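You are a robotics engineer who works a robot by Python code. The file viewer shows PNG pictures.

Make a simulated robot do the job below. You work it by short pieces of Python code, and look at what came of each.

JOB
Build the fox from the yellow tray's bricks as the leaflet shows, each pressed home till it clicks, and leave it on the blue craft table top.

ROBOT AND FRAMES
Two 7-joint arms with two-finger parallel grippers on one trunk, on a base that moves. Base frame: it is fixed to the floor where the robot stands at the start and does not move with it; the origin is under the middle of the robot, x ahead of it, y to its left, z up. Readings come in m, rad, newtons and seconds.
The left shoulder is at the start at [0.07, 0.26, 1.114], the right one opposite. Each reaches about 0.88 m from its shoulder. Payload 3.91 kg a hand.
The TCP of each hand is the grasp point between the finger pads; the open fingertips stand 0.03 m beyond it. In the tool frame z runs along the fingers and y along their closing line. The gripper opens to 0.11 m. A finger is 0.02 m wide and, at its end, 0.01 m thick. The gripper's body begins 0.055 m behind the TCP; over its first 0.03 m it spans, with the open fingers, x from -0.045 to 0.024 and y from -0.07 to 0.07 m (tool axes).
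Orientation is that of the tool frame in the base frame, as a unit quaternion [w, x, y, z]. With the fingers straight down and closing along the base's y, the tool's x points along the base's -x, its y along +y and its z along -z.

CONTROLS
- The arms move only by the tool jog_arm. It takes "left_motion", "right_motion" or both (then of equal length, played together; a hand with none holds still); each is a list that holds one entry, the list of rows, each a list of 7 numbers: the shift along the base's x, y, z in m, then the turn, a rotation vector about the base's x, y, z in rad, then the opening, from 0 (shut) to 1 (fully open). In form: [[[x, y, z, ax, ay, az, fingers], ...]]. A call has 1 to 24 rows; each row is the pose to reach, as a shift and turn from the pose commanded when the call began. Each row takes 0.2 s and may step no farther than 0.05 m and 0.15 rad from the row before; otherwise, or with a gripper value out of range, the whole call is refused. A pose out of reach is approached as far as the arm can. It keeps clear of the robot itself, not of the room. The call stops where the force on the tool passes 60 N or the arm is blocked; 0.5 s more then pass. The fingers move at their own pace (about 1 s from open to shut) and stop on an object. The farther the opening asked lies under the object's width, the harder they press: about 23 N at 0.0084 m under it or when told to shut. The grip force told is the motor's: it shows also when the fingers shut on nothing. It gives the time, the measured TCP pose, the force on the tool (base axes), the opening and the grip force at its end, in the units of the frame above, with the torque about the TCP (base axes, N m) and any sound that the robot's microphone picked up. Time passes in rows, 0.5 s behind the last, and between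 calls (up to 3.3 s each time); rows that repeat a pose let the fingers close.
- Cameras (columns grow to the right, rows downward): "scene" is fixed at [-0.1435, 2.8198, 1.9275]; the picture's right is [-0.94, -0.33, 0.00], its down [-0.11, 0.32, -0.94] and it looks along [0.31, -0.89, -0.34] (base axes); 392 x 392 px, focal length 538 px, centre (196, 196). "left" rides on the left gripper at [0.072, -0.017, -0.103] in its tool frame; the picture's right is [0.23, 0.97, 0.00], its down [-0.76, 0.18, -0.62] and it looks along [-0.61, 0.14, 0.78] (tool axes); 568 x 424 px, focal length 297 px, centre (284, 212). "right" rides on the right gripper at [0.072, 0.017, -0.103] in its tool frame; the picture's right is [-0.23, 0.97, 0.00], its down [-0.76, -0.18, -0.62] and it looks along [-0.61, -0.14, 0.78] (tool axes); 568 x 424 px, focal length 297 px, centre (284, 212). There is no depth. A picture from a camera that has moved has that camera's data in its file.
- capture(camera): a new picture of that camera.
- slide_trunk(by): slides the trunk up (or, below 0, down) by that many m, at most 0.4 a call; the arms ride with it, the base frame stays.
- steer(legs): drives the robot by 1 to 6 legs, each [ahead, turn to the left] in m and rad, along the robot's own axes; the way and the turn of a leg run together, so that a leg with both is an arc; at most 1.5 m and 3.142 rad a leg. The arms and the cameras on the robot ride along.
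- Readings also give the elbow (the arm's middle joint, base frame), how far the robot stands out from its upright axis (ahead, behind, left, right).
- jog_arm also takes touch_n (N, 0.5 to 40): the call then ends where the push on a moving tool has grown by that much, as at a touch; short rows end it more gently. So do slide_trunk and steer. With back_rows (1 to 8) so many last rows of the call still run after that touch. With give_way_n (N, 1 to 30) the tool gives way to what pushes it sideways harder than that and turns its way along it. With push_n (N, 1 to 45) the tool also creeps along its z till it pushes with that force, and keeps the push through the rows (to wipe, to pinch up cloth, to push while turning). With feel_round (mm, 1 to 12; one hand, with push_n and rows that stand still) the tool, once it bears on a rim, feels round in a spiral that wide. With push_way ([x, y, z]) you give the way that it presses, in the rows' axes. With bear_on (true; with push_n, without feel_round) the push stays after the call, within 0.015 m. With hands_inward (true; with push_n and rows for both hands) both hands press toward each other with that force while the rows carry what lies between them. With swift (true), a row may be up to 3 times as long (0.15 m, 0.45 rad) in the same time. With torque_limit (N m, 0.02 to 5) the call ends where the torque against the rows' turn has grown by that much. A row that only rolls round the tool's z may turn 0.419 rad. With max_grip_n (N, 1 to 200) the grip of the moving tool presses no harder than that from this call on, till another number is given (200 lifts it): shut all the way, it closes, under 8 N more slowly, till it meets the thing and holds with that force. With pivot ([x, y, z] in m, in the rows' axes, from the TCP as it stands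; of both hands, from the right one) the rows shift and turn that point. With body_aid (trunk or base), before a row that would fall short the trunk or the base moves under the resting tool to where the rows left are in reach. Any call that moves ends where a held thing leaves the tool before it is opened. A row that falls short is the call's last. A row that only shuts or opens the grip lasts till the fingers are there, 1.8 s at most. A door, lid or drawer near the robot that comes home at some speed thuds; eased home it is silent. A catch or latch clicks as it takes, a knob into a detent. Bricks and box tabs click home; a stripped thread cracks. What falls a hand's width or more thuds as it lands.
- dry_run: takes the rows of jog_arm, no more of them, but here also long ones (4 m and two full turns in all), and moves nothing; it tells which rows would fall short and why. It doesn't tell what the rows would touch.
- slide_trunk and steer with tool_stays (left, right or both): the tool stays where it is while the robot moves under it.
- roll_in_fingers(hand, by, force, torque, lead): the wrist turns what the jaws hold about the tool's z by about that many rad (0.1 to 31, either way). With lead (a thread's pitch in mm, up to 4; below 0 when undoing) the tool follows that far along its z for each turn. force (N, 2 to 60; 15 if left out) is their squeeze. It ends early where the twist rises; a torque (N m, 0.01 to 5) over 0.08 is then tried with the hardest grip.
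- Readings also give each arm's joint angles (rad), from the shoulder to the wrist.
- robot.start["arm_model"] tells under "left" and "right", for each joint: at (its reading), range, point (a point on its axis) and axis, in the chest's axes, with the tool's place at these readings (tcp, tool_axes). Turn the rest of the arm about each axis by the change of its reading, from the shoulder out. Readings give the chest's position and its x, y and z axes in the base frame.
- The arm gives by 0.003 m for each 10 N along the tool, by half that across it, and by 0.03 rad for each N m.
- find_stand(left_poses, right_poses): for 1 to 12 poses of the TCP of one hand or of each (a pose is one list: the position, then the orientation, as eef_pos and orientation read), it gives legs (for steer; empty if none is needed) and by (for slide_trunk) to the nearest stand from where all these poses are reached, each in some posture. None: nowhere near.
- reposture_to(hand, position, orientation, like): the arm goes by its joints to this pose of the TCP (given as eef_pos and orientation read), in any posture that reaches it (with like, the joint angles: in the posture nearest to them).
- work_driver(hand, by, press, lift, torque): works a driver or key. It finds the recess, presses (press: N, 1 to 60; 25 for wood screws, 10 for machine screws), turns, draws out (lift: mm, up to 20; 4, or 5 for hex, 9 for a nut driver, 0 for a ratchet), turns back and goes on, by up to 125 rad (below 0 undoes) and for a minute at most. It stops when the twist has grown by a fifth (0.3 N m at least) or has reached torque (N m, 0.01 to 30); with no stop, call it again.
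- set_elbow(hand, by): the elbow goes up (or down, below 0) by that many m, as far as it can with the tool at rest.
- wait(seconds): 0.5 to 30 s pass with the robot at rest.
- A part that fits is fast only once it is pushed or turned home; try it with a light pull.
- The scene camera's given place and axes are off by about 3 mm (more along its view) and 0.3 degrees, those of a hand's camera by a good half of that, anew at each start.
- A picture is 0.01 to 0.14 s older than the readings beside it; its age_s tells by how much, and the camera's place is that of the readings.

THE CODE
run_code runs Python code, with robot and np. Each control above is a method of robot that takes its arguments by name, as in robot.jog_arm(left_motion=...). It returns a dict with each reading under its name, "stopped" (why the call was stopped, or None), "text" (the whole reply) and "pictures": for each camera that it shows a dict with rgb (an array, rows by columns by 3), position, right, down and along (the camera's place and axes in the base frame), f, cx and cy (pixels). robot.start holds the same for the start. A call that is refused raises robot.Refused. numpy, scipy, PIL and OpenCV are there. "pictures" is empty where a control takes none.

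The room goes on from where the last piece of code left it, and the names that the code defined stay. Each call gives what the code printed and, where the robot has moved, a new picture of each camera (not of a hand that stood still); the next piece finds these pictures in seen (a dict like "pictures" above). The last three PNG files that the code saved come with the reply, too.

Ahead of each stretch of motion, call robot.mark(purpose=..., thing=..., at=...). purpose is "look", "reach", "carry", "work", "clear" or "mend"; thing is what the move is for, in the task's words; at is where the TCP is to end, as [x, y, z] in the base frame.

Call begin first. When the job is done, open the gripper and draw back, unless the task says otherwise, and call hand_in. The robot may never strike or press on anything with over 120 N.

Request:
begin()

```text
The code runs in /workdir/runs/start0.
time: 0.0
left_eef_pos: [0.5725, 0.2705, 1.0936]
left_orientation: [0.0, 0.0, 1.0, 0.0]
left_ft_force: [0.1, -0.2, -0.3]
left_wrist_torque: [-0.01, -0.03, 0.01]
left_opening: 0.11
left_gripper_force: 0.1
left_joint angles: [2.302, 0.386, -2.162, 1.379, -1.459, 0.703, 2.398]
left_elbow: [0.3493, 0.3778, 1.3413]
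right_eef_pos: [0.5759, -0.2631, 1.1189]
right_orientation: [0.0, 0.0, 1.0, 0.0]
right_ft_force: [-0.1, 0.5, 0.3]
right_wrist_torque: [-0.01, -0.02, 0.0]
right_opening: 0.1099
right_gripper_force: 0.1
right_joint angles: [2.354, 0.318, -2.238, 1.3, -1.459, 0.799, 2.342]
right_elbow: [0.3438, -0.3526, 1.3576]
trunk travel left (down, up): [-0.624, 0.316]
robot x, y, heading: [0.0001, 0.0017, -0.0]
stands out: [0.63, 0.284, 0.462, 0.439]
chest position: [-0.0001, 0.001, 1.1139]
chest axes: [[1.0, 0.0, -0.0002], [0.0, 1.0, 0.0], [0.0002, 0.0, 1.0]]
at 0 s; pictures: scene, right, left
```

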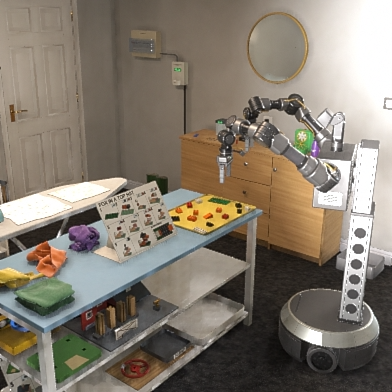

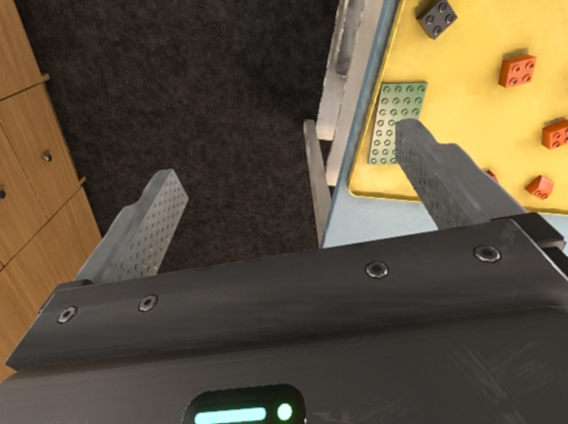

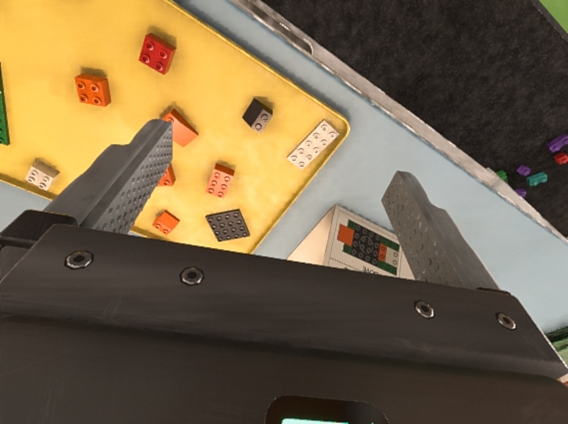

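```python
import numpy as np, cv2, json
from PIL import Image
s=robot.start
print(s.keys())
for k,v in s.items():
    if k not in('pictures','text'): print(k,v)
for c,p in s['pictures'].items():
    print(c,{k:v for k,v in p.items() if k!='rgb'})
def save(p,name,scale=3,crop=None):
    im=p['rgb'] if isinstance(p,dict) else p
    if crop: im=im[crop[1]:crop[3],crop[0]:crop[2]]
    im=cv2.resize(np.ascontiguousarray(im).astype(np.uint8),None,fx=scale,fy=scale,interpolation=cv2.INTER_CUBIC)
    Image.fromarray(im).save(name)
save(s['pictures']['scene'],'a.png',6,(80,160,280,290))
save(s['pictures']['scene'],'b.png',3)
```

```text
dict_keys(['stopped', 'text', 'time', 'left_eef_pos', 'left_orientation', 'left_ft_force', 'left_wrist_torque', 'left_opening', 'left_gripper_force', 'left_joint angles', 'left_elbow', 'right_eef_pos', 'right_orientation', 'right_ft_force', 'right_wrist_torque', 'right_opening', 'right_gripper_force', 'right_joint angles', 'right_elbow', 'trunk travel left (down, up)', 'robot x, y, heading', 'stands out', 'chest position', 'chest axes', 'pictures', 'arm_model'])
stopped None
time 0.0
left_eef_pos [0.5725, 0.2705, 1.0936]
left_orientation [0.0, 0.0, 1.0, 0.0]
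left_ft_force [0.1, -0.2, -0.3]
left_wrist_torque [-0.01, -0.03, 0.01]
left_opening 0.11
left_gripper_force 0.1
left_joint angles [2.302, 0.386, -2.162, 1.379, -1.459, 0.703, 2.398]
left_elbow [0.3493, 0.3778, 1.3413]
right_eef_pos [0.5759, -0.2631, 1.1189]
right_orientation [0.0, 0.0, 1.0, 0.0]
right_ft_force [-0.1, 0.5, 0.3]
right_wrist_torque [-0.01, -0.02, 0.0]
right_opening 0.1099
right_gripper_force 0.1
right_joint angles [2.354, 0.318, -2.238, 1.3, -1.459, 0.799, 2.342]
right_elbow [0.3438, -0.3526, 1.3576]
trunk travel left (down, up) [-0.624, 0.316]
robot x, y, heading [0.0001, 0.0017, -0.0]
stands out [0.63, 0.284, 0.462, 0.439]
chest position [-0.0001, 0.001, 1.1139]
chest axes [[1.0, 0.0, -0.0002], [0.0, 1.0, 0.0], [0.0002, 0.0, 1.0]]
arm_model {'left': {'at': [2.30261, 0.38607, -2.16246, 1.37898, -1.45997, 0.70354, 2.39791], 'range': [[-1.15192, 2.96706], [-0.40143, 2.56563], [-2.56563, 2.56563], [0.03491, 2.51327], [-1.46608, 1.46608], [-2.00713, 2.00713], [-3.00197, 3.00197]], 'point': [[0.0698, 0.1878, 0.0001], [0.0698, 0.2601, 0.0001], [0.148, 0.3029, 0.0704], [0.3493, 0.3788, 0.228], [0.5351, 0.2363, 0.2285], [0.572, 0.2702, 0.1694], [0.572, 0.2702, 0.1144]], 'axis': [[0.0, -1.0, 0.0], [-0.6683, 0.0, 0.7439], [-0.6891, -0.3766, -0.6191], [0.3985, 0.5167, -0.7578], [-0.561, -0.5163, -0.6471], [-0.677, 0.736, -0.0002], [-0.0002, 0.0001, 1.0]], 'slides': [False, False, False, False, False, False, False], 'tcp': [0.5721, 0.2702, -0.0206], 'tool_axes': [[-1.0, 0.0, -0.0002], [0.0, 1.0, -0.0001], [0.0002, -0.0001, -1.0]]}, 'right': {'at': [2.35393, 0.31765, -2.23786, 1.30097, -1.45997, 0.79901, 2.34223], 'range': [[-1.15192, 2.96706], [-0.40143, 2.56563], [-2.56563, 2.56563], [0.03491, 2.51327], [-1.46608, 1.46608], [-2.00713, 2.00713], [-3.00197, 3.00197]],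 'point': [[0.0698, -0.1878, 0.0001], [0.0698, -0.2602, 0.0001], [0.1462, -0.2956, 0.0762], [0.3434, -0.3552, 0.2455], [0.5367, -0.2231, 0.2499], [0.5754, -0.2629, 0.1958], [0.5754, -0.2629, 0.1408]], 'axis': [[0.0, -1.0, 0.0], [0.7056, 0.0, -0.7086], [0.6731, -0.3124, 0.6703], [-0.4175, 0.5877, 0.6931], [0.486, -0.5, 0.7168], [0.7169, 0.6972, 0.0002], [0.0002, 0.0001, -1.0]], 'slides': [False, False, False, False, False, False, False], 'tcp': [0.5755, -0.2629, 0.0058], 'tool_axes': [[-1.0, -0.0001, -0.0002], [-0.0001, 1.0, 0.0001], [0.0002, 0.0001, -1.0]]}}
scene {'position': array([-0.1435,  2.8198,  1.9275]), 'right': array([-0.9446, -0.3283,  0.    ]), 'down': array([-0.112 ,  0.3224, -0.94  ]), 'along': array([ 0.3086, -0.8879, -0.3413]), 'f': 538.5, 'cx': 196.0, 'cy': 196.0, 'age_s': 0.094}
right {'position': array([ 0.5028, -0.2466,  1.2233]), 'right': array([2.271e-01, 9.739e-01, 7.000e-04]), 'down': array([ 0.7616, -0.1781,  0.6231]), 'along': array([ 0.6069, -0.1409, -0.7822]), 'f': 297.1, 'cx': 284.0, 'cy': 212.0, 'age_s': 0.035}
left {'position': array([0.5017, 0.2533, 1.1965]), 'right': array([-2.257e-01,  9.742e-01,  5.000e-04]), 'down': array([0.7626, 0.1764, 0.6223]), 'along': array([ 0.6063,  0.1408, -0.7827]), 'f': 297.1, 'cx': 284.0, 'cy': 212.0, 'age_s': 0.033}
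at 0 s; pictures: a.png, b.png
```

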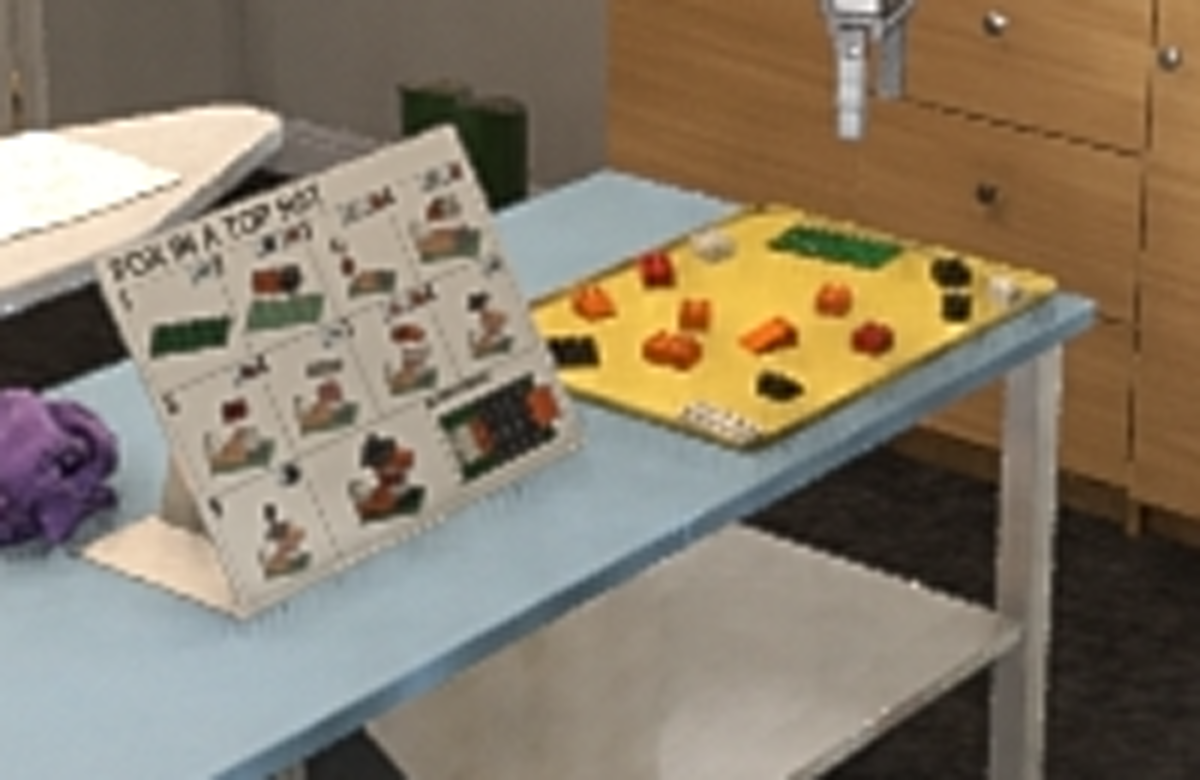

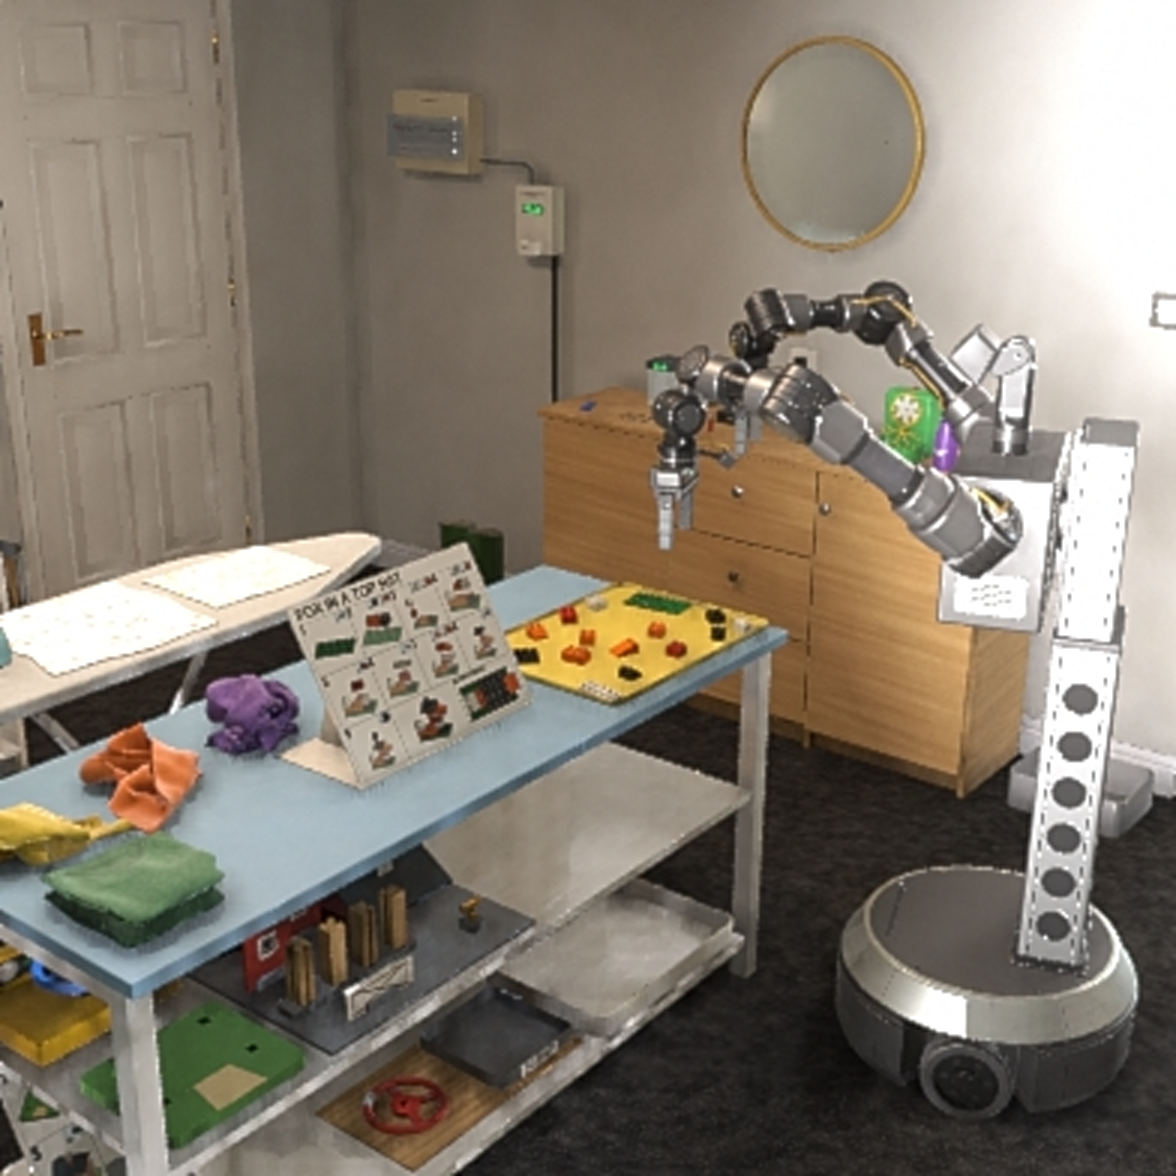

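```python
P0=s['pictures']
save(P0['left'],'a.png',2.5)
save(P0['right'],'b.png',2.5)
def ray(p,u,v):
    d=np.array(p['along'])+np.array(p['right'])*(u-p['cx'])/p['f']+np.array(p['down'])*(v-p['cy'])/p['f']
    return np.array(p['position']),d/np.linalg.norm(d)
def onz(p,u,v,z):
    o,d=ray(p,u,v); return o+d*(z-o[2])/d[2]
def proj(p,X):
    X=np.asarray(X,float)-np.array(p['position'])
    z=X@np.array(p['along'])
    return np.stack([p['cx']+p['f']*(X@np.array(p['right']))/z,p['cy']+p['f']*(X@np.array(p['down']))/z],-1)
def tri(obs):
    A=np.zeros((3,3));b=np.zeros(3)
    for p,u,v in obs:
        o,d=ray(p,u,v);M=np.eye(3)-np.outer(d,d);A+=M;b+=M@o
    X=np.linalg.solve(A,b)
    return X,[np.round(proj(p,X)-[u,v],1) for p,u,v in obs]
np.set_printoptions(precision=4,suppress=True,linewidth=160)
S,L,R=P0['scene'],P0['left'],P0['right']
print(tri([(S,80+750/6,160+445/6),(L,350,125)]))
print(tri([(S,80+873/6,160+338/6),(L,156,54)]))
print(tri([(S,80+833/6,160+298/6),(L,92,90),(R,518,71)]))
print(tri([(L,41,176),(R,490,178)]))
print(tri([(S,80+582/6,160+448/6),(L,337,206)]))
```

```text
(array([0.6487, 0.3848, 0.7851]), [array([0.8, 0.4]), array([-0.5,  3.5])])
(array([0.6158, 0.117 , 0.7875]), [array([0.8, 0.2]), array([0.6, 4.2])])
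(array([0.6764, 0.0375, 0.7912]), [array([1.2, 0.1]), array([3. , 3.2]), array([-1.4,  2.8])])
(array([ 0.7821, -0.0139,  0.8616]), [array([-0.8,  4.6]), array([-0.9, -4.3])])
(array([0.795 , 0.4183, 0.7759]), [array([0.2, 0.2]), array([-0.2,  1. ])])
at 0 s; pictures: a.png, b.png
```

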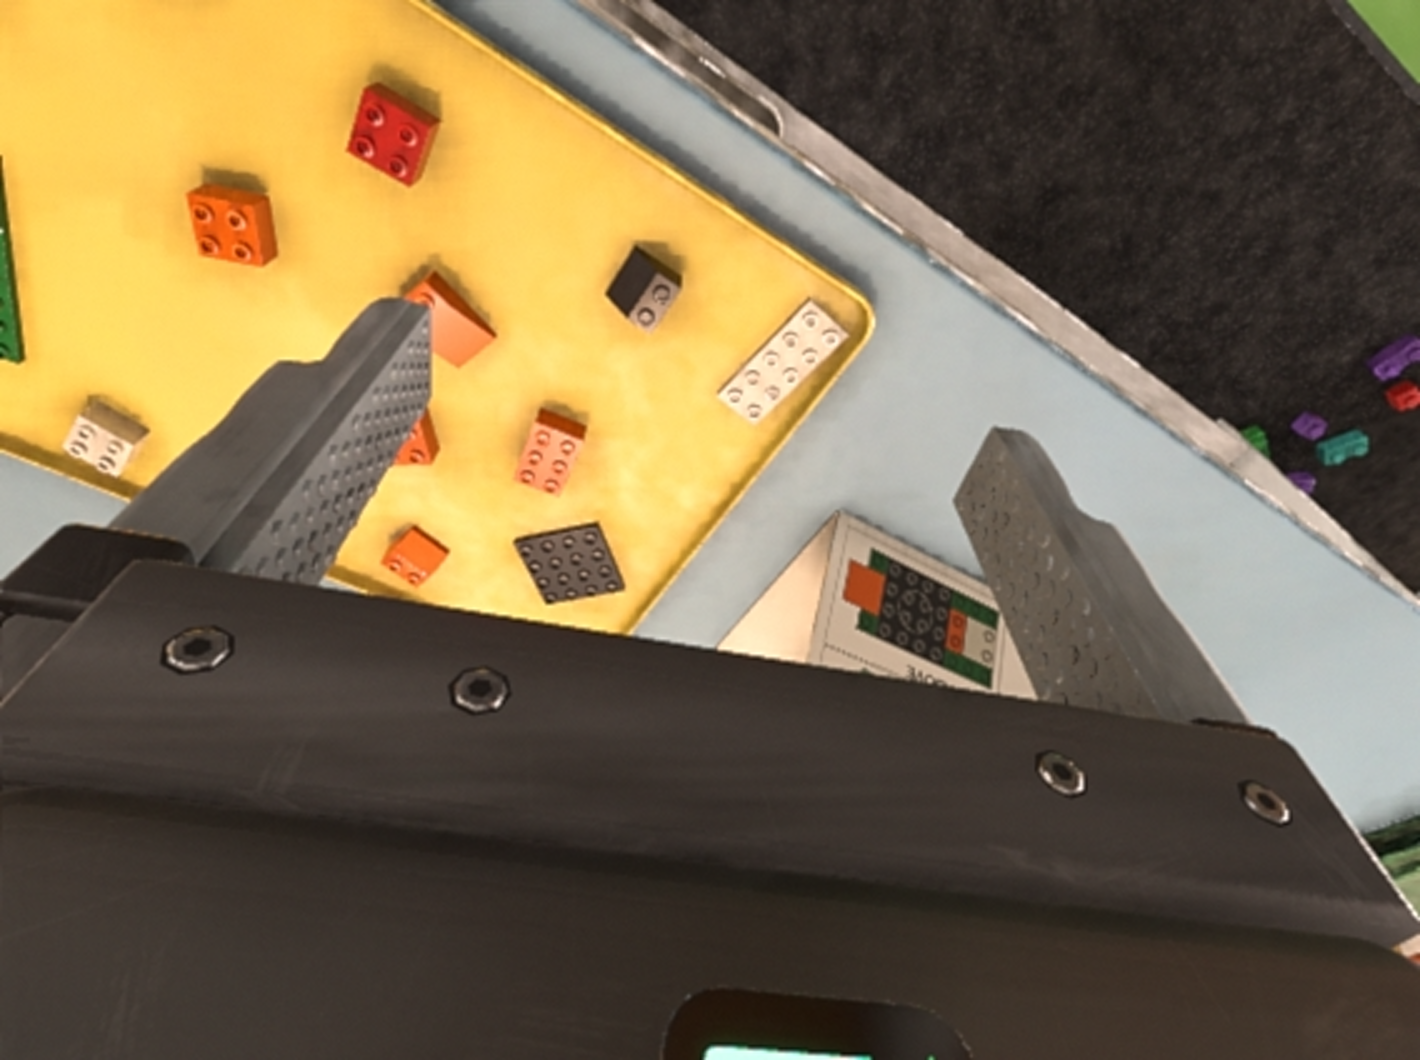

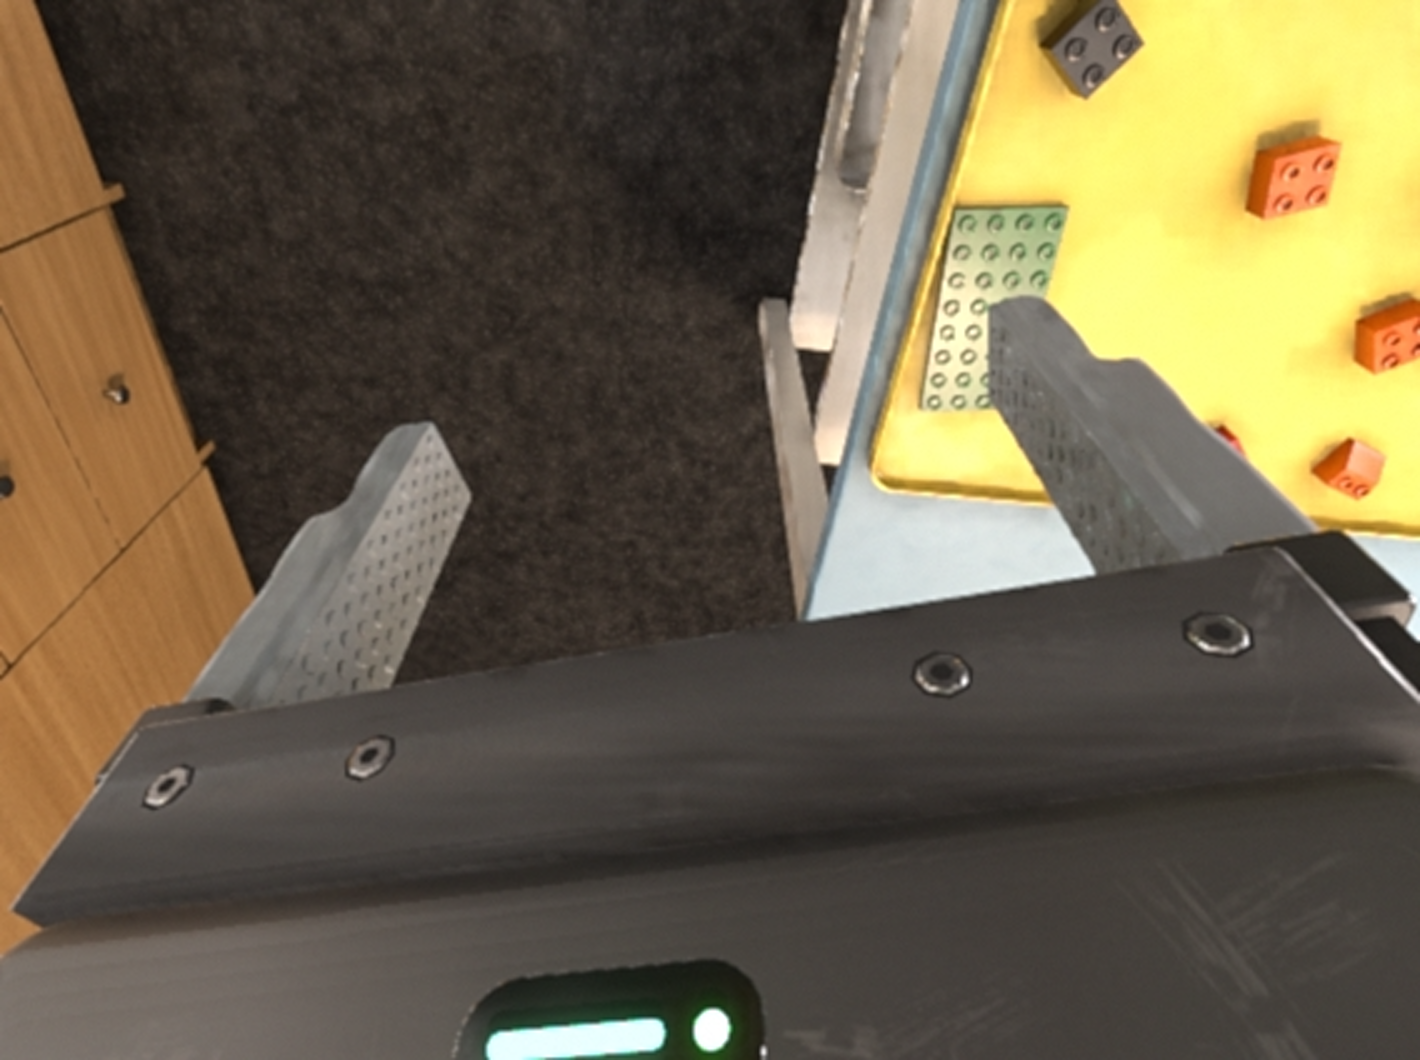

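```python
for z in (0.76,0.775):
  print('z',z)
  for n,(u,v) in dict(tab_nr=(789/3,631/3),tab_fr=(544/3,565/3),tab_nl=(134/3,987/3),leaf_bl=(80+245/6,160+615/6),leaf_br=(80+582/6,160+448/6),leaf_back=(80+80/6,160+552/6),
     tray1=(80+750/6,160+445/6),tray2=(80+1057/6,160+288/6),tray3=(80+762/6,160+207/6),purple=(252/3,740/3),green=(130/3,910/3),orange=(150/3,810/3)).items():
    print(n,onz(S,u,v,z))
print(onz(R,957/2.5,208/2.5,.78),onz(R,1068/2.5,207/2.5,.78),onz(R,920/2.5,410/2.5,.78))
print(tri([(L,201/2.5,214/2.5),(R,1290/2.5,173/2.5)]),tri([(L,241/2.5,250/2.5),(R,1317/2.5,197/2.5)]))
def topview(p,z,x0,x1,y0,y1,res=0.001):
    # image: up=+x, left=+y
    xs=np.arange(x1,x0,-res);ys=np.arange(y1,y0,-res)
    X,Y=np.meshgrid(xs,ys,indexing='ij')
    uv=proj(p,np.stack([X,Y,np.full_like(X,z)],-1)).astype(np.float32)
    return cv2.remap(np.ascontiguousarray(p['rgb']).astype(np.uint8),uv[...,0]-.5,uv[...,1]-.5,cv2.INTER_CUBIC)
Image.fromarray(np.vstack([topview(p,0.78,0.4,1.1,-0.3,1.0) for p in (L,R)])).save('a.png')
Image.fromarray(topview(S,0.77,0.2,1.6,-0.4,1.6,0.002)).save('b.png')
```

```text
z 0.76
tab_nr [ 0.456  -0.1129  0.76  ]
tab_fr [ 1.0525 -0.3259  0.76  ]
tab_nl [0.9689 1.3621 0.76  ]
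leaf_bl [0.9455 0.772  0.76  ]
leaf_br [0.8101 0.3832 0.76  ]
leaf_back [1.125  0.7143 0.76  ]
tray1 [0.6718 0.3283 0.76  ]
tray2 [ 0.5029 -0.1369  0.76  ]
tray3 [ 0.8549 -0.2672  0.76  ]
purple [1.2    0.6755 0.76  ]
green [1.0801 1.2064 0.76  ]
orange [1.2196 0.9473 0.76  ]
z 0.775
tab_nr [ 0.4483 -0.0752  0.775 ]
tab_fr [ 1.0371 -0.2855  0.775 ]
tab_nl [0.9546 1.3808 0.775 ]
leaf_bl [0.9315 0.7983 0.775 ]
leaf_br [0.7978 0.4145 0.775 ]
leaf_back [1.1087 0.7414 0.775 ]
tray1 [0.6614 0.3603 0.775 ]
tray2 [ 0.4946 -0.0989  0.775 ]
tray3 [ 0.842  -0.2275  0.775 ]
purple [1.1827 0.7031 0.775 ]
green [1.0644 1.2271 0.775 ]
orange [1.2021 0.9713 0.775 ]
[ 0.6512 -0.137   0.78  ] [ 0.665  -0.0757  0.78  ] [ 0.7781 -0.1646  0.78  ]
(array([0.6654, 0.0274, 0.8032]), [array([-0. , -0.1]), array([0. , 0.1])]) (array([0.6807, 0.0442, 0.8032]), [array([-0. ,  0.6]), array([-0. , -0.5])])
at 0 s; pictures: a.png, b.png
```

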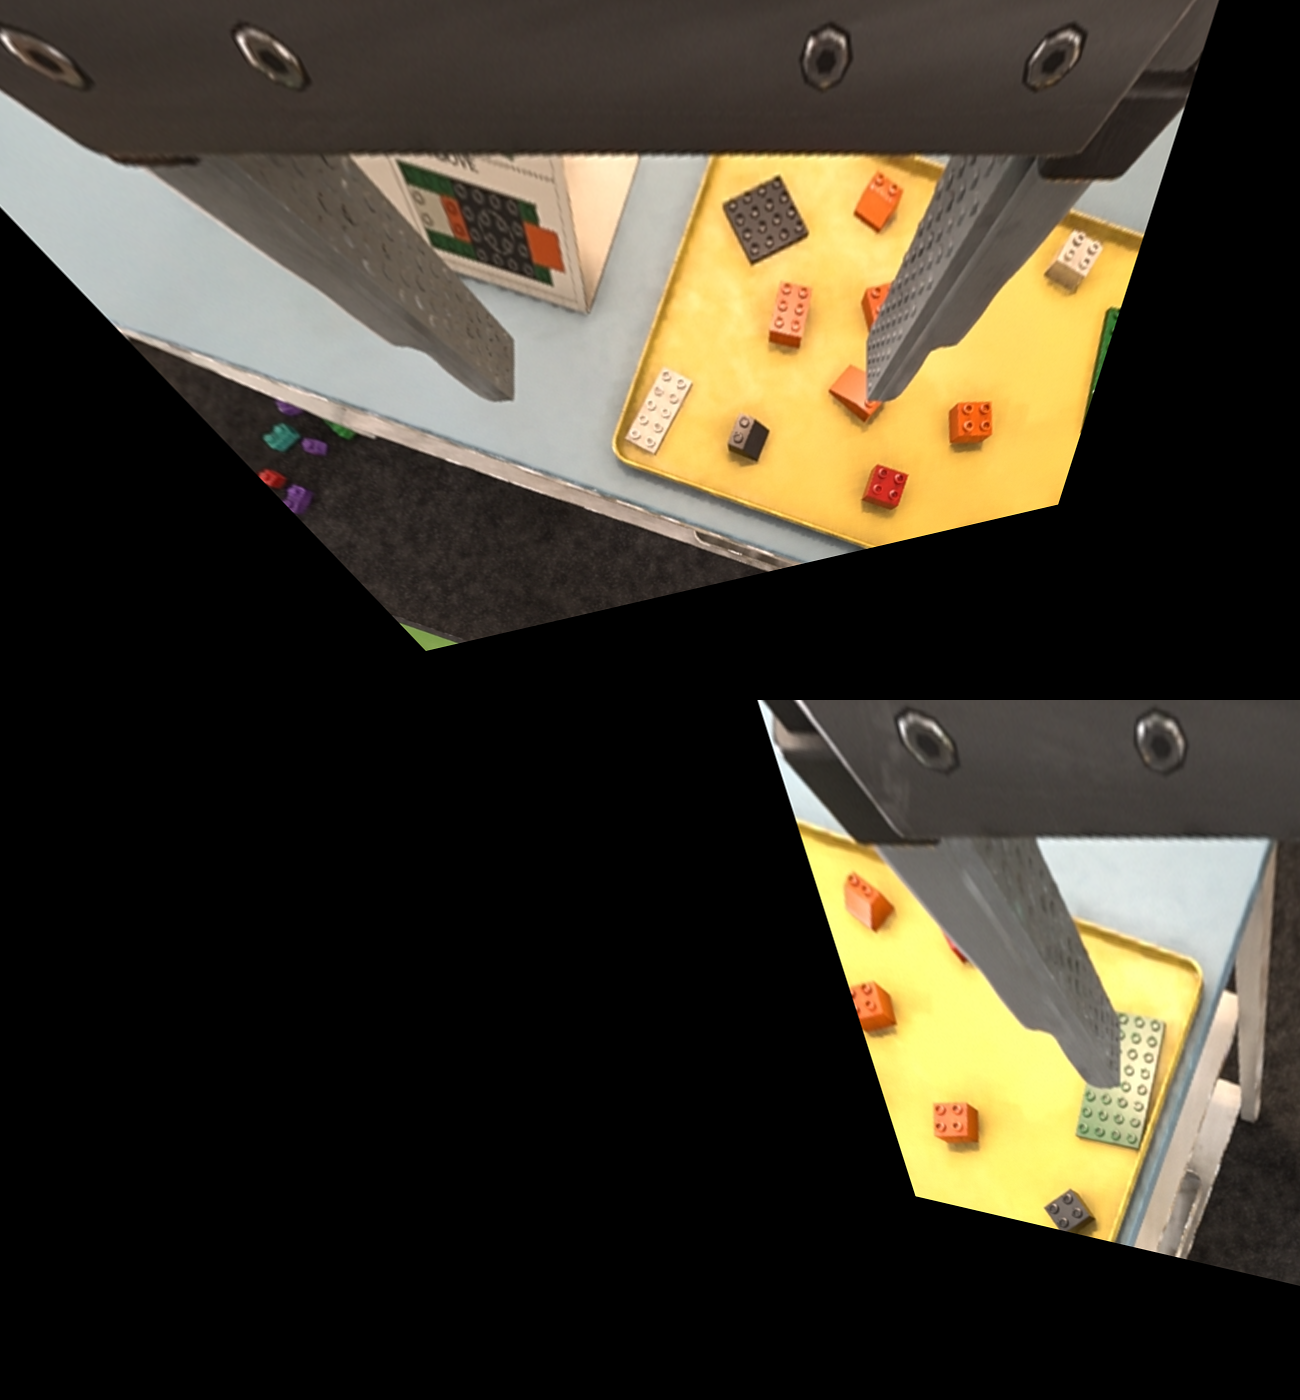

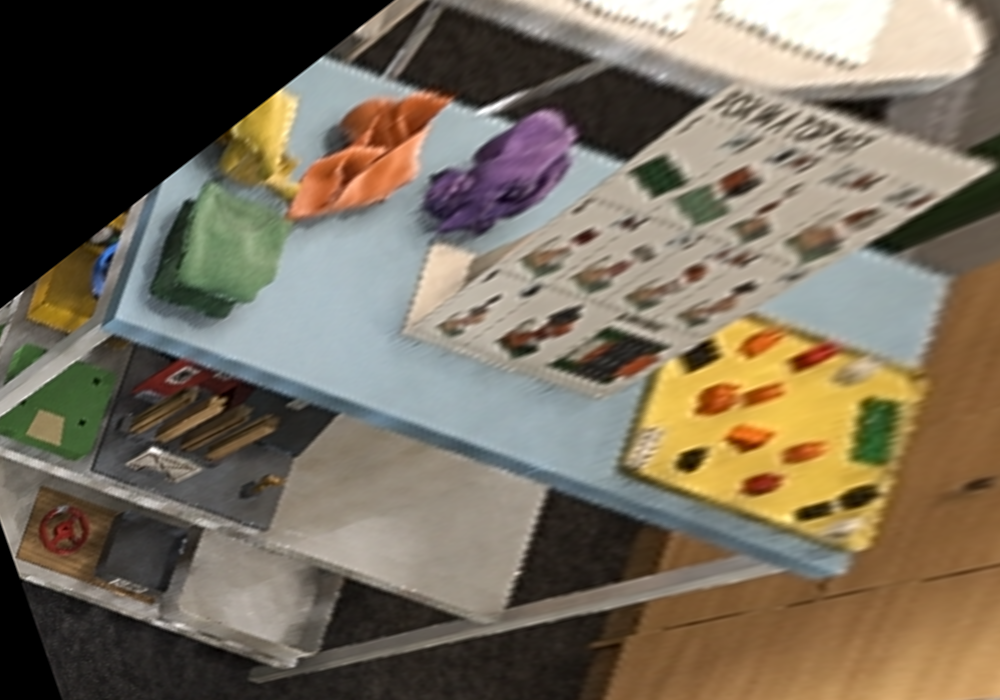

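```python
from scipy.spatial.transform import Rotation as Rot
from scipy.optimize import least_squares
O=np.array([0.448,-0.075,0]);TH=np.radians(-19.2)
N=np.array([np.cos(TH),np.sin(TH),0]);U=np.array([-np.sin(TH),np.cos(TH),0]);Z=np.array([0,0,1.])
def T2B(n,u,z): return O+n*N+u*U+z*Z
def B2T(X): X=np.asarray(X)-O; return np.array([X@N,X@U,X[2]])
for nm,(a,b),uu in (('tl',(80+95/6,160+258/6),0.983),('tr',(80+452/6,160+125/6),0.578)):
    o,d=ray(S,a,b);t=(uu-(o-O)@U)/(d@U);print(nm,B2T(o+t*d),o+t*d)
print(B2T([0.9315,0.7983,0.775]),B2T([0.7978,0.4145,0.775]))
AM=s['arm_model']
def fk(hand,q,allp=False):
    m=AM[hand];Rm=np.eye(3);t=np.zeros(3);pts=[]
    for i in range(7):
        Ri=Rot.from_rotvec(np.array(m['axis'][i])/np.linalg.norm(m['axis'][i])*(q[i]-m['at'][i])).as_matrix();p=np.array(m['point'][i])
        pts.append(Rm@p+t)
        t=t+Rm@(p-Ri@p);Rm=Rm@Ri
    out=(Rm@np.array(m['tcp'])+t,Rm@np.array(m['tool_axes']).T)
    return out+(pts,) if allp else out
def ik(hand,p,Rt,q0=None,tries=6,margin=0.03):
    m=AM[hand];lo=np.array(m['range'])[:,0]+margin;hi=np.array(m['range'])[:,1]-margin
    q0=np.clip(m['at'] if q0 is None else q0,lo+1e-3,hi-1e-3);best=None;rng=np.random.default_rng(0)
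    for k in range(tries):
        qi=q0 if k==0 else rng.uniform(lo,hi)
        def f(q):
            a,b=fk(hand,q);return np.r_[a-p,0.2*Rot.from_matrix(b@Rt.T).as_rotvec(),1e-3*(q-qi)]
        r=least_squares(f,qi,bounds=(lo,hi),max_nfev=40);e=np.linalg.norm(r.fun[:6])
        if best is None or e<best[0]:best=(e,r.x)
        if e<1e-3:break
    return best
R0=np.diag([-1.,1,-1])
def Rdown(yaw): return Rot.from_rotvec([0,0,yaw]).as_matrix()@R0
import time;t0=time.time()
for H in (1.114,1.25):
  print('H',H)
  for (x,y) in ((0.48,0.13),(0.48,0.0),(0.5,-0.45),(0.5,-0.1),(0.78,-0.1),(0.75,-0.4)):
    print((x,y),[ (yw,int(ik('right',np.array([x,y,0.82-H]),Rdown(np.radians(yw)),tries=1)[0]*1000)) for yw in (-135,-90,-45,0,45,90,135,179)])
print(time.time()-t0)
```

```text
tl [0.3187 0.983  1.0374] [1.0722 0.7485 1.0374]
tr [0.3127 0.578  1.0425] [0.9334 0.368  1.0425]
[0.1694 0.9837 0.775 ] [0.1694 0.5773 0.775 ]
H 1.114
(0.48, 0.13) [(-135, 175), (-90, 131), (-45, 100), (0, 5), (45, 0), (90, 0), (135, 0), (179, 0)]
(0.48, 0.0) [(-135, 152), (-90, 117), (-45, 110), (0, 22), (45, 0), (90, 0), (135, 0), (179, 0)]
(0.5, -0.45) [(-135, 177), (-90, 102), (-45, 4), (0, 0), (45, 0), (90, 0), (135, 0), (179, 0)]
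(0.5, -0.1) [(-135, 290), (-90, 183), (-45, 107), (0, 7), (45, 0), (90, 0), (135, 0), (179, 0)]
(0.78, -0.1) [(-135, 32), (-90, 32), (-45, 62), (0, 52), (45, 52), (90, 52), (135, 52), (179, 52)]
(0.75, -0.4) [(-135, 8), (-90, 8), (-45, 32), (0, 32), (45, 32), (90, 32), (135, 32), (179, 32)]
H 1.25
(0.48, 0.13) [(-135, 138), (-90, 19), (-45, 24), (0, 7), (45, 7), (90, 7), (135, 7), (179, 7)]
(0.48, 0.0) [(-135, 116), (-90, 0), (-45, 67), (0, 0), (45, 0), (90, 0), (135, 0), (179, 0)]
(0.5, -0.45) [(-135, 85), (-90, 62), (-45, 0), (0, 0), (45, 0), (90, 0), (135, 0), (179, 0)]
(0.5, -0.1) [(-135, 123), (-90, 92), (-45, 66), (0, 0), (45, 0), (90, 0), (135, 0), (179, 0)]
(0.78, -0.1) [(-135, 57), (-90, 57), (-45, 79), (0, 70), (45, 70), (90, 70), (135, 70), (179, 70)]
(0.75, -0.4) [(-135, 33), (-90, 33), (-45, 46), (0, 46), (45, 46), (90, 46), (135, 46), (179, 46)]
3.138282060623169
at 0 s; pictures: none, as the robot has not moved
```

```python
for H in (0.98,1.05,1.114):
  print('H',H)
  ys=np.arange(0.3,-0.71,-0.1)
  print('    ',' '.join('%4.1f'%y for y in ys))
  for x in (0.8,0.75,0.7,0.65,0.6,0.5,0.45,0.4,0.35):
    print('%.2f'%x,' '.join('%4d'%int(ik('right',np.array([x,y,0.81-H]),Rdown(np.radians(70)),tries=1)[0]*1000) for y in ys))
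```

```text
H 0.98
      0.3  0.2  0.1 -0.0 -0.1 -0.2 -0.3 -0.4 -0.5 -0.6 -0.7
0.80  201  148  106   81   65   57   57   65   81  104  135
0.75  178  125   79   52   36   28   28   37   53   77  108
0.70  157  104   56   24    7    0    0    9   27   51   83
0.65  139   85   37    0    0    0    0    0    1   27   60
0.60  124   69   19    0    0    0    0    0    0    3   38
0.50  102   43    0    0    0    0    0    0    0    0    0
0.45   97   35    0    0    0    0    0    0    0    0    1
0.40   95   33    0    0    0    0    0    0    0   26   28
0.35   97   34    0    0    0    2    6    0   22   65   64
H 1.05
      0.3  0.2  0.1 -0.0 -0.1 -0.2 -0.3 -0.4 -0.5 -0.6 -0.7
0.80  202  150  107   80   63   54   54   62   78  101  133
0.75  179  127   80   50   33   24   24   32   49   73  105
0.70  158  105   57   22    4    0    0    4   21   46   78
0.65  139   86   37    0    0    0    0    0    0   21   54
0.60  124   68   18    0    0    0    0    0    0    0   31
0.50  103   43    0    0    0    0    0    0    0    0    0
0.45   98   36    0    0    0    0    0    0    0    0    0
0.40   97   35    0    0    0    0    0    0    0    0    0
0.35  100   39    0    0    0    0    4    0    0   24   20
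H 1.114
      0.3  0.2  0.1 -0.0 -0.1 -0.2 -0.3 -0.4 -0.5 -0.6 -0.7
0.80  207  155  111   84   66   56   55   63   79  103  135
0.75  182  131   84   53   35   25   24   32   49   73  106
0.70  161  108   60   24    5    0    0    3   20   45   78
0.65  142   88   40    0    0    0    0    0    0   19   53
0.60  126   70   20    0    0    0    0    0    0    0   29
0.50  104   44    0    0    0    0    0    0    0    0    0
0.45   99   38    0    0    0    0    0    0    0    0    0
0.40   97   36    0    0    0    0    0    0    0    0    0
0.35  100   39    0    0    0    0    0    0    0    0    0
at 0 s; pictures: none, as the robot has not moved
```

```python
print('leg foot',B2T(onz(S,755/3,972/3,0)),B2T(onz(S,745/3,978/3,0)),B2T(onz(S,731/3,972/3,0)))
def q2R(q): return Rot.from_quat([q[1],q[2],q[3],q[0]]).as_matrix()
def R2q(Rm): q=Rot.from_matrix(Rm).as_quat(); return [q[3],q[0],q[1],q[2]]
def rv(v): return Rot.from_rotvec(v).as_matrix()
pl=np.array([0.417,0.237,1.0]);pr=np.array([0.41,-0.33,1.10])
d=robot.dry_run(left_motion=[[list(pl-s['left_eef_pos'])+[0,-np.radians(36),0,1]]],right_motion=[[list(pr-s['right_eef_pos'])+[0,0,0,1]]])
print(d['text'])
for H in (1.114,1.2,1.25,1.3):
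    print(H,ik('left',pl-[0,0,H],rv([0,-np.radians(36),0])@R0,tries=1),ik('right',pr-[0,0,H],R0,tries=1))
```

```text
leg foot [0.0322 0.0219 0.    ] [0.0366 0.0537 0.    ] [0.072  0.0533 0.    ]
left hand would fall short: row 1 (row 1: joint 7 at its end (1 is at the shoulder); short by 0.093 m and 0.314 rad; the last pose is in reach with the trunk moved by -0.15 m; with body_aid the robot looks for a place from which the rows are in reach)
1.114 (np.float64(0.05877779253916087), array([ 2.6128,  0.6446, -2.5356,  2.4833, -0.688 , -0.1728,  2.972 ])) (np.float64(9.029401468610871e-06), array([ 2.6057,  0.7684, -2.1379,  2.0999, -1.4208,  0.7073,  2.7448]))
1.2 (np.float64(0.05516819804846729), array([ 2.2743,  0.631 , -2.5356,  2.4833, -0.661 , -0.5198,  2.972 ])) (np.float64(1.0489405882821982e-05), array([ 2.4529,  0.8194, -2.1887,  2.2353, -1.2801,  0.4911,  2.8753]))
1.25 (np.float64(0.04483377680598333), array([ 2.0634,  0.6121, -2.5356,  2.4833, -0.6422, -0.7776,  2.972 ])) (np.float64(1.1159499565810902e-05), array([ 2.3454,  0.8288, -2.2278,  2.2736, -1.2153,  0.3497,  2.909 ]))
1.3 (np.float64(0.030049301414409393), array([ 1.8626,  0.5888, -2.5356,  2.4833, -0.6259, -1.0386,  2.972 ])) (np.float64(1.1803942278205372e-05), array([ 2.2246,  0.8276, -2.2655,  2.2826, -1.1577,  0.206 ,  2.917 ]))
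at 0 s; pictures: scene
```

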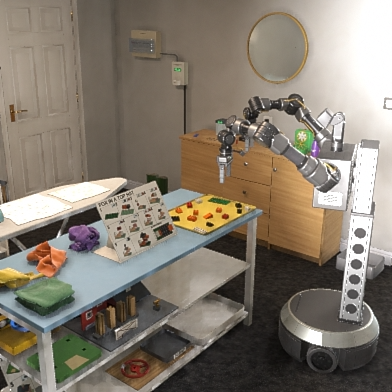

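```python
def camtool(hand):
    p=P0[hand];Rt=q2R(s[hand+'_orientation'])
    C=np.stack([p['right'],p['down'],p['along']],1)
    return Rt.T@(p['position']-np.array(s[hand+'_eef_pos'])),Rot.from_matrix(Rt.T@C).as_matrix()
CT={h:camtool(h) for h in('left','right')};print(CT)
def tool_for_cam(hand,pc,C):
    t,Rc=CT[hand];Rt=C@Rc.T;return pc-Rt@t,Rt
up=np.array([0.482,0,0.876]);nn=np.array([-0.876,0,0.482])
Cl=Rot.from_matrix(np.stack([[0,1,0],up,-nn],1)).as_matrix()
rows=[]
for sr in (0.24,0.145,0.05):
    pc=np.array([0.47,0.22,0.775])+(sr+0.118)*up+0.23*nn
    p,Rt=tool_for_cam('left',pc,Cl);print(p,Rot.from_matrix(Rt@R0.T).as_rotvec())
    for H in (1.05,1.114): print('  ',H,ik('left',p-[0,0,H],Rt,tries=1))
    rows.append(list(p-s['left_eef_pos'])+list(Rot.from_matrix(Rt@R0.T).as_rotvec())+[1])
print(robot.dry_run(left_motion=[rows])['text'])
```

```text
{'left': (array([ 0.0708, -0.0172, -0.1029]), array([[ 0.2257, -0.7626, -0.6062],
       [ 0.9742,  0.1764,  0.1408],
       [-0.0005, -0.6224,  0.7827]])), 'right': (array([ 0.0731,  0.0165, -0.1044]), array([[-0.2271, -0.7616, -0.6069],
       [ 0.9739, -0.1781, -0.1409],
       [-0.0007, -0.6231,  0.7822]]))}
[0.548  0.2207 1.1326] [ 0.0446 -0.3943 -0.2248]
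   1.05 (np.float64(4.7168274992334256e-06), array([ 2.5301,  0.4438, -1.9896,  1.674 , -1.3618,  0.4849,  2.5171]))
   1.114 (np.float64(6.828787337969978e-06), array([ 2.4347,  0.4967, -1.9834,  1.8355, -1.2912,  0.3477,  2.6458]))
[0.5022 0.2207 1.0494] [ 0.0446 -0.3943 -0.2248]
   1.05 (np.float64(8.728262757679952e-06), array([ 2.4576,  0.5545, -1.9455,  2.0565, -1.2842,  0.3169,  2.8125]))
   1.114 (np.float64(1.0181130285357511e-05), array([ 2.3468,  0.5639, -1.9847,  2.1582, -1.2261,  0.1553,  2.8977]))
[0.4564 0.2207 0.9662] [ 0.0446 -0.3943 -0.2248]
   1.05 (np.float64(0.011749337788259314), array([ 2.6803,  0.3815, -2.5356,  2.3313, -0.6591,  0.1219,  2.972 ]))
   1.114 (np.float64(0.015047384310432106), array([ 2.495 ,  0.3948, -2.5356,  2.3693, -0.669 , -0.0887,  2.972 ]))
left hand would fall short: row 3 (row 3: joint 5, 7 at its end (1 is at the shoulder); short by 0.045 m and 0.0 rad; the last pose is in reach with the trunk moved by -0.15 m; with body_aid the robot looks for a place from which the rows are in reach)
at 0 s; pictures: scene
```

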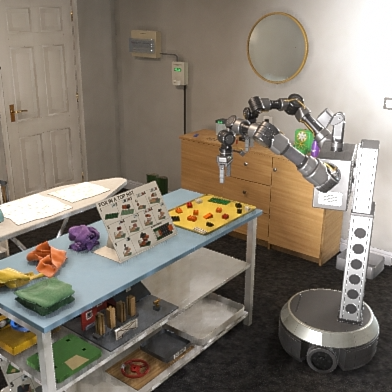

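```python
from scipy.spatial.transform import Slerp
ST={'r':s}
def upd(r,show=True):
    ST['r']=r
    if show:
        print(' t',r.get('time'),'stopped:',r['stopped'])
        for l in r['text'].split('\n'):
            if not any(l.startswith(k) for k in('time','left_','right_','trunk','robot x','stands','chest')): print('  ',l)
    return r
def pose(h): r=ST['r'];return np.array(r[h+'_eef_pos']),q2R(r[h+'_orientation'])
def info(h='right'):
    r=ST['r'];p,Rt=pose(h)
    print('  ',h,'pos',p,'yaw %.2f'%np.degrees(np.arctan2(-Rt[1,0],-Rt[0,0])),'z',Rt[:,2],'F',r[h+'_ft_force'],'T',r[h+'_wrist_torque'],'open',r[h+'_opening'],'grip',r[h+'_gripper_force'],'q',r[h+'_joint angles'])
OPEN={'left':1.0,'right':1.0}
def path(h,wps,v=0.04,w=0.13,n=None,start=None,blend=0.04):
    # wps: list of (pos,R,open); smooth rows, corners rounded
    p0,Ra=pose(h) if start is None else start
    ps=[p0];Rs=[Ra];gs=[OPEN[h]]
    for p,Rm,g in wps:
        ps.append(ps[-1] if p is None else np.array(p,float));Rs.append(Rs[-1] if Rm is None else Rm);gs.append(gs[-1] if g is None else g)
    ps=np.array(ps);RR=Rot.from_matrix(Rs)
    c=[max(np.linalg.norm(ps[i+1]-ps[i])/v,(RR[i+1]*RR[i].inv()).magnitude()/w,1e-3) for i in range(len(ps)-1)]
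    T=np.r_[0,np.cumsum(c)];tot=T[-1]
    if n is None: n=int(np.ceil(tot+1.5))
    sp=np.ones(n)
    if n>=4: sp[0]=0.5;sp[-1]=0.35;sp[-2]=0.75
    ts=np.clip(np.cumsum(sp)/sp.sum()*tot,0,tot);sl=Slerp(T,RR);rows=[];prev=np.zeros(3)
    for t in ts:
        b=min(blend/v,t,tot-t);tt=t+np.linspace(-b,b,9)
        p=np.array([np.interp(tt,T,ps[:,k]).mean() for k in range(3)])
        r=(sl(t)*RR[0].inv()).as_rotvec()
        if np.linalg.norm(r)>2 and r@prev<0: r=r*(1-2*np.pi/np.linalg.norm(r))
        prev=r
        rows.append([float(x) for x in np.r_[p-p0,r,np.clip(np.interp(t,T,gs),0,1)]])
    return rows
def go(h,wps,v=0.04,w=0.13,n=None,blend=0.04,**kw):
    rows=path(h,wps,v,w,n,blend=blend)
    r=upd(robot.jog_arm(**{h+'_motion':[rows]},**kw));OPEN[h]=rows[-1][6];info(h);return r
pc=np.array([0.47,0.22,0.775])+(0.24+0.118)*up+0.23*nn
pl,Rl=tool_for_cam('left',pc,Cl);pr=np.array([0.42,-0.33,1.115])
robot.mark(purpose='look',thing='leaflet',at=[float(x) for x in T2B(pl[0]-0.30,pl[1]+0.56,pl[2])])
r=upd(robot.jog_arm(left_motion=[path('left',[(pl,Rl,1)],n=6)],right_motion=[path('right',[(pr,R0,1)],n=6)]))
P1=r['pictures'];print(P1.keys());info('left');info('right')
tg=T2B(-0.30,0.56,0);x,y,hd=r['robot x, y, heading']
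a=np.arctan2(tg[1]-y,tg[0]-x);dist=np.hypot(tg[1]-y,tg[0]-x);print(tg,a,dist)
r=upd(robot.steer(legs=[[0,float(a-hd)],[float(dist),0],[0,float(TH-a)]]));print(r['text'])
save(P1['right'],'a.png',2)
```

```text
t 1.6 stopped: None
   left joints allow a turn about the tool's z of: [5.76, -0.349]
   right joints allow a turn about the tool's z of: [0.175, -5.585]
dict_keys([])
   left pos [0.5477 0.2217 1.1312] yaw -14.06 z [ 0.3885 -0.0009 -0.9214] F [-0.1, 0.1, -0.9] T [-0.01, 0.0, 0.01] open 0.11 grip 0.1 q [2.492, 0.473, -2.086, 1.854, -1.194, 0.372, 2.676]
   right pos [ 0.4192 -0.3314  1.1158] yaw -0.00 z [ 0.002  0.    -1.   ] F [0.5, 0.4, 0.6] T [-0.01, 0.01, -0.01] open 0.1099 grip 0.0 q [2.69, 0.703, -2.272, 2.037, -1.34, 0.754, 2.695]
[0.3489 0.5525 0.    ] 1.0063492682010489 0.651936146469657
 t 11.3 stopped: None
time: 11.3
left_eef_pos: [0.943, 0.5626, 1.1328]
left_orientation: [0.194, 0.282, 0.94, -0.012]
left_ft_force: [-0.2, 0.5, 0.7]
left_wrist_torque: [-0.02, -0.03, -0.01]
left_opening: 0.11
left_gripper_force: 0.2
left_joint angles: [2.505, 0.48, -2.075, 1.874, -1.204, 0.375, 2.688]
left_elbow: [0.768, 0.8316, 1.3846]
right_eef_pos: [0.6321, 0.0919, 1.1162]
right_orientation: [-0.001, 0.177, 0.984, 0.0]
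right_ft_force: [0.3, -0.3, 0.6]
right_wrist_torque: [0.02, -0.03, 0.03]
right_opening: 0.1099
right_gripper_force: 0.1
right_joint angles: [2.704, 0.712, -2.264, 2.059, -1.346, 0.757, 2.709]
right_elbow: [0.3833, 0.0143, 1.3784]
trunk travel left (down, up): [-0.624, 0.316]
robot x, y, heading: [0.3535, 0.5446, -0.363]
stands out: [0.583, 0.284, 0.486, 0.57]
chest position: [0.3594, 0.5445, 1.1154]
chest axes: [[0.9373, -0.3485, -0.008], [0.3485, 0.9373, 0.0001], [0.0074, -0.0029, 1.0]]
Traceback (most recent call last):
  File "code8", line 48, in <module>
    save(P1['right'],'a.png',2)
         ~~^^^^^^^^^
KeyError: 'right'
at 11 s; pictures: scene, right, left
```

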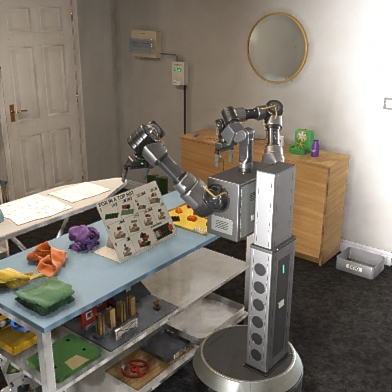

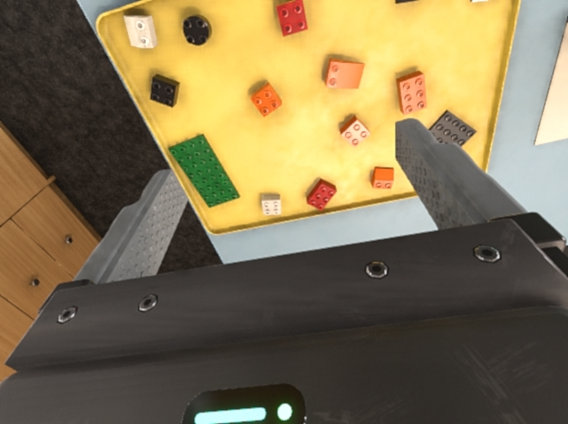

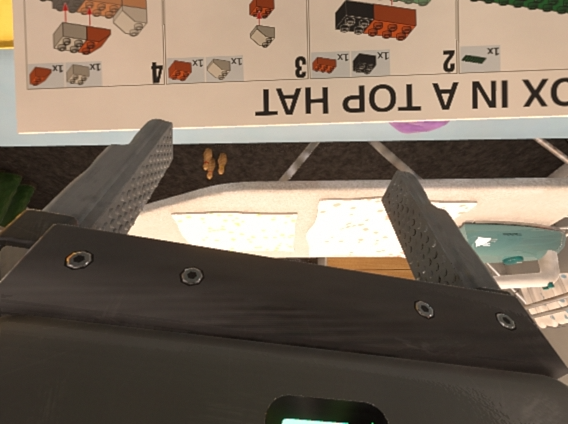

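```python
def cap(c,n=1):
    ims=[]
    for i in range(n):
        r=robot.capture(camera=c);ims.append(r['pictures'][c]['rgb'].astype(np.float32))
    p=dict(r['pictures'][c]);p['rgb']=np.clip(np.mean(ims,0)+.5,0,255).astype(np.uint8)
    if c+'_eef_pos' in r: ST['r']=r
    if c!='scene': p['tcp'],p['Rt']=pose(c);p['opening']=ST['r'][c+'_opening']
    ST['cap']=r
    return p
L1=cap('left');R1=cap('right');print(ST['cap']['text'])
X,e=tri([(L1,18,133),(S,80+452/6,160+125/6)]);print(B2T(X),e,B2T(L1['position']))
def save180(p,name,scale=3,crop=None):
    im=p['rgb']
    if crop: im=im[crop[1]:crop[3],crop[0]:crop[2]]
    save(im[::-1,::-1],name,scale)
save180(L1,'a.png',3,(0,0,568,150));save180(R1,'b.png',3.5,(80,0,540,260))
```

```text
taken
[0.3142 0.5702 1.0414] [array([7.7, 1.6]), array([ 0.8, -0.2])] [0.1506 0.7668 1.1999]
at 11 s; pictures: a.png, b.png
```

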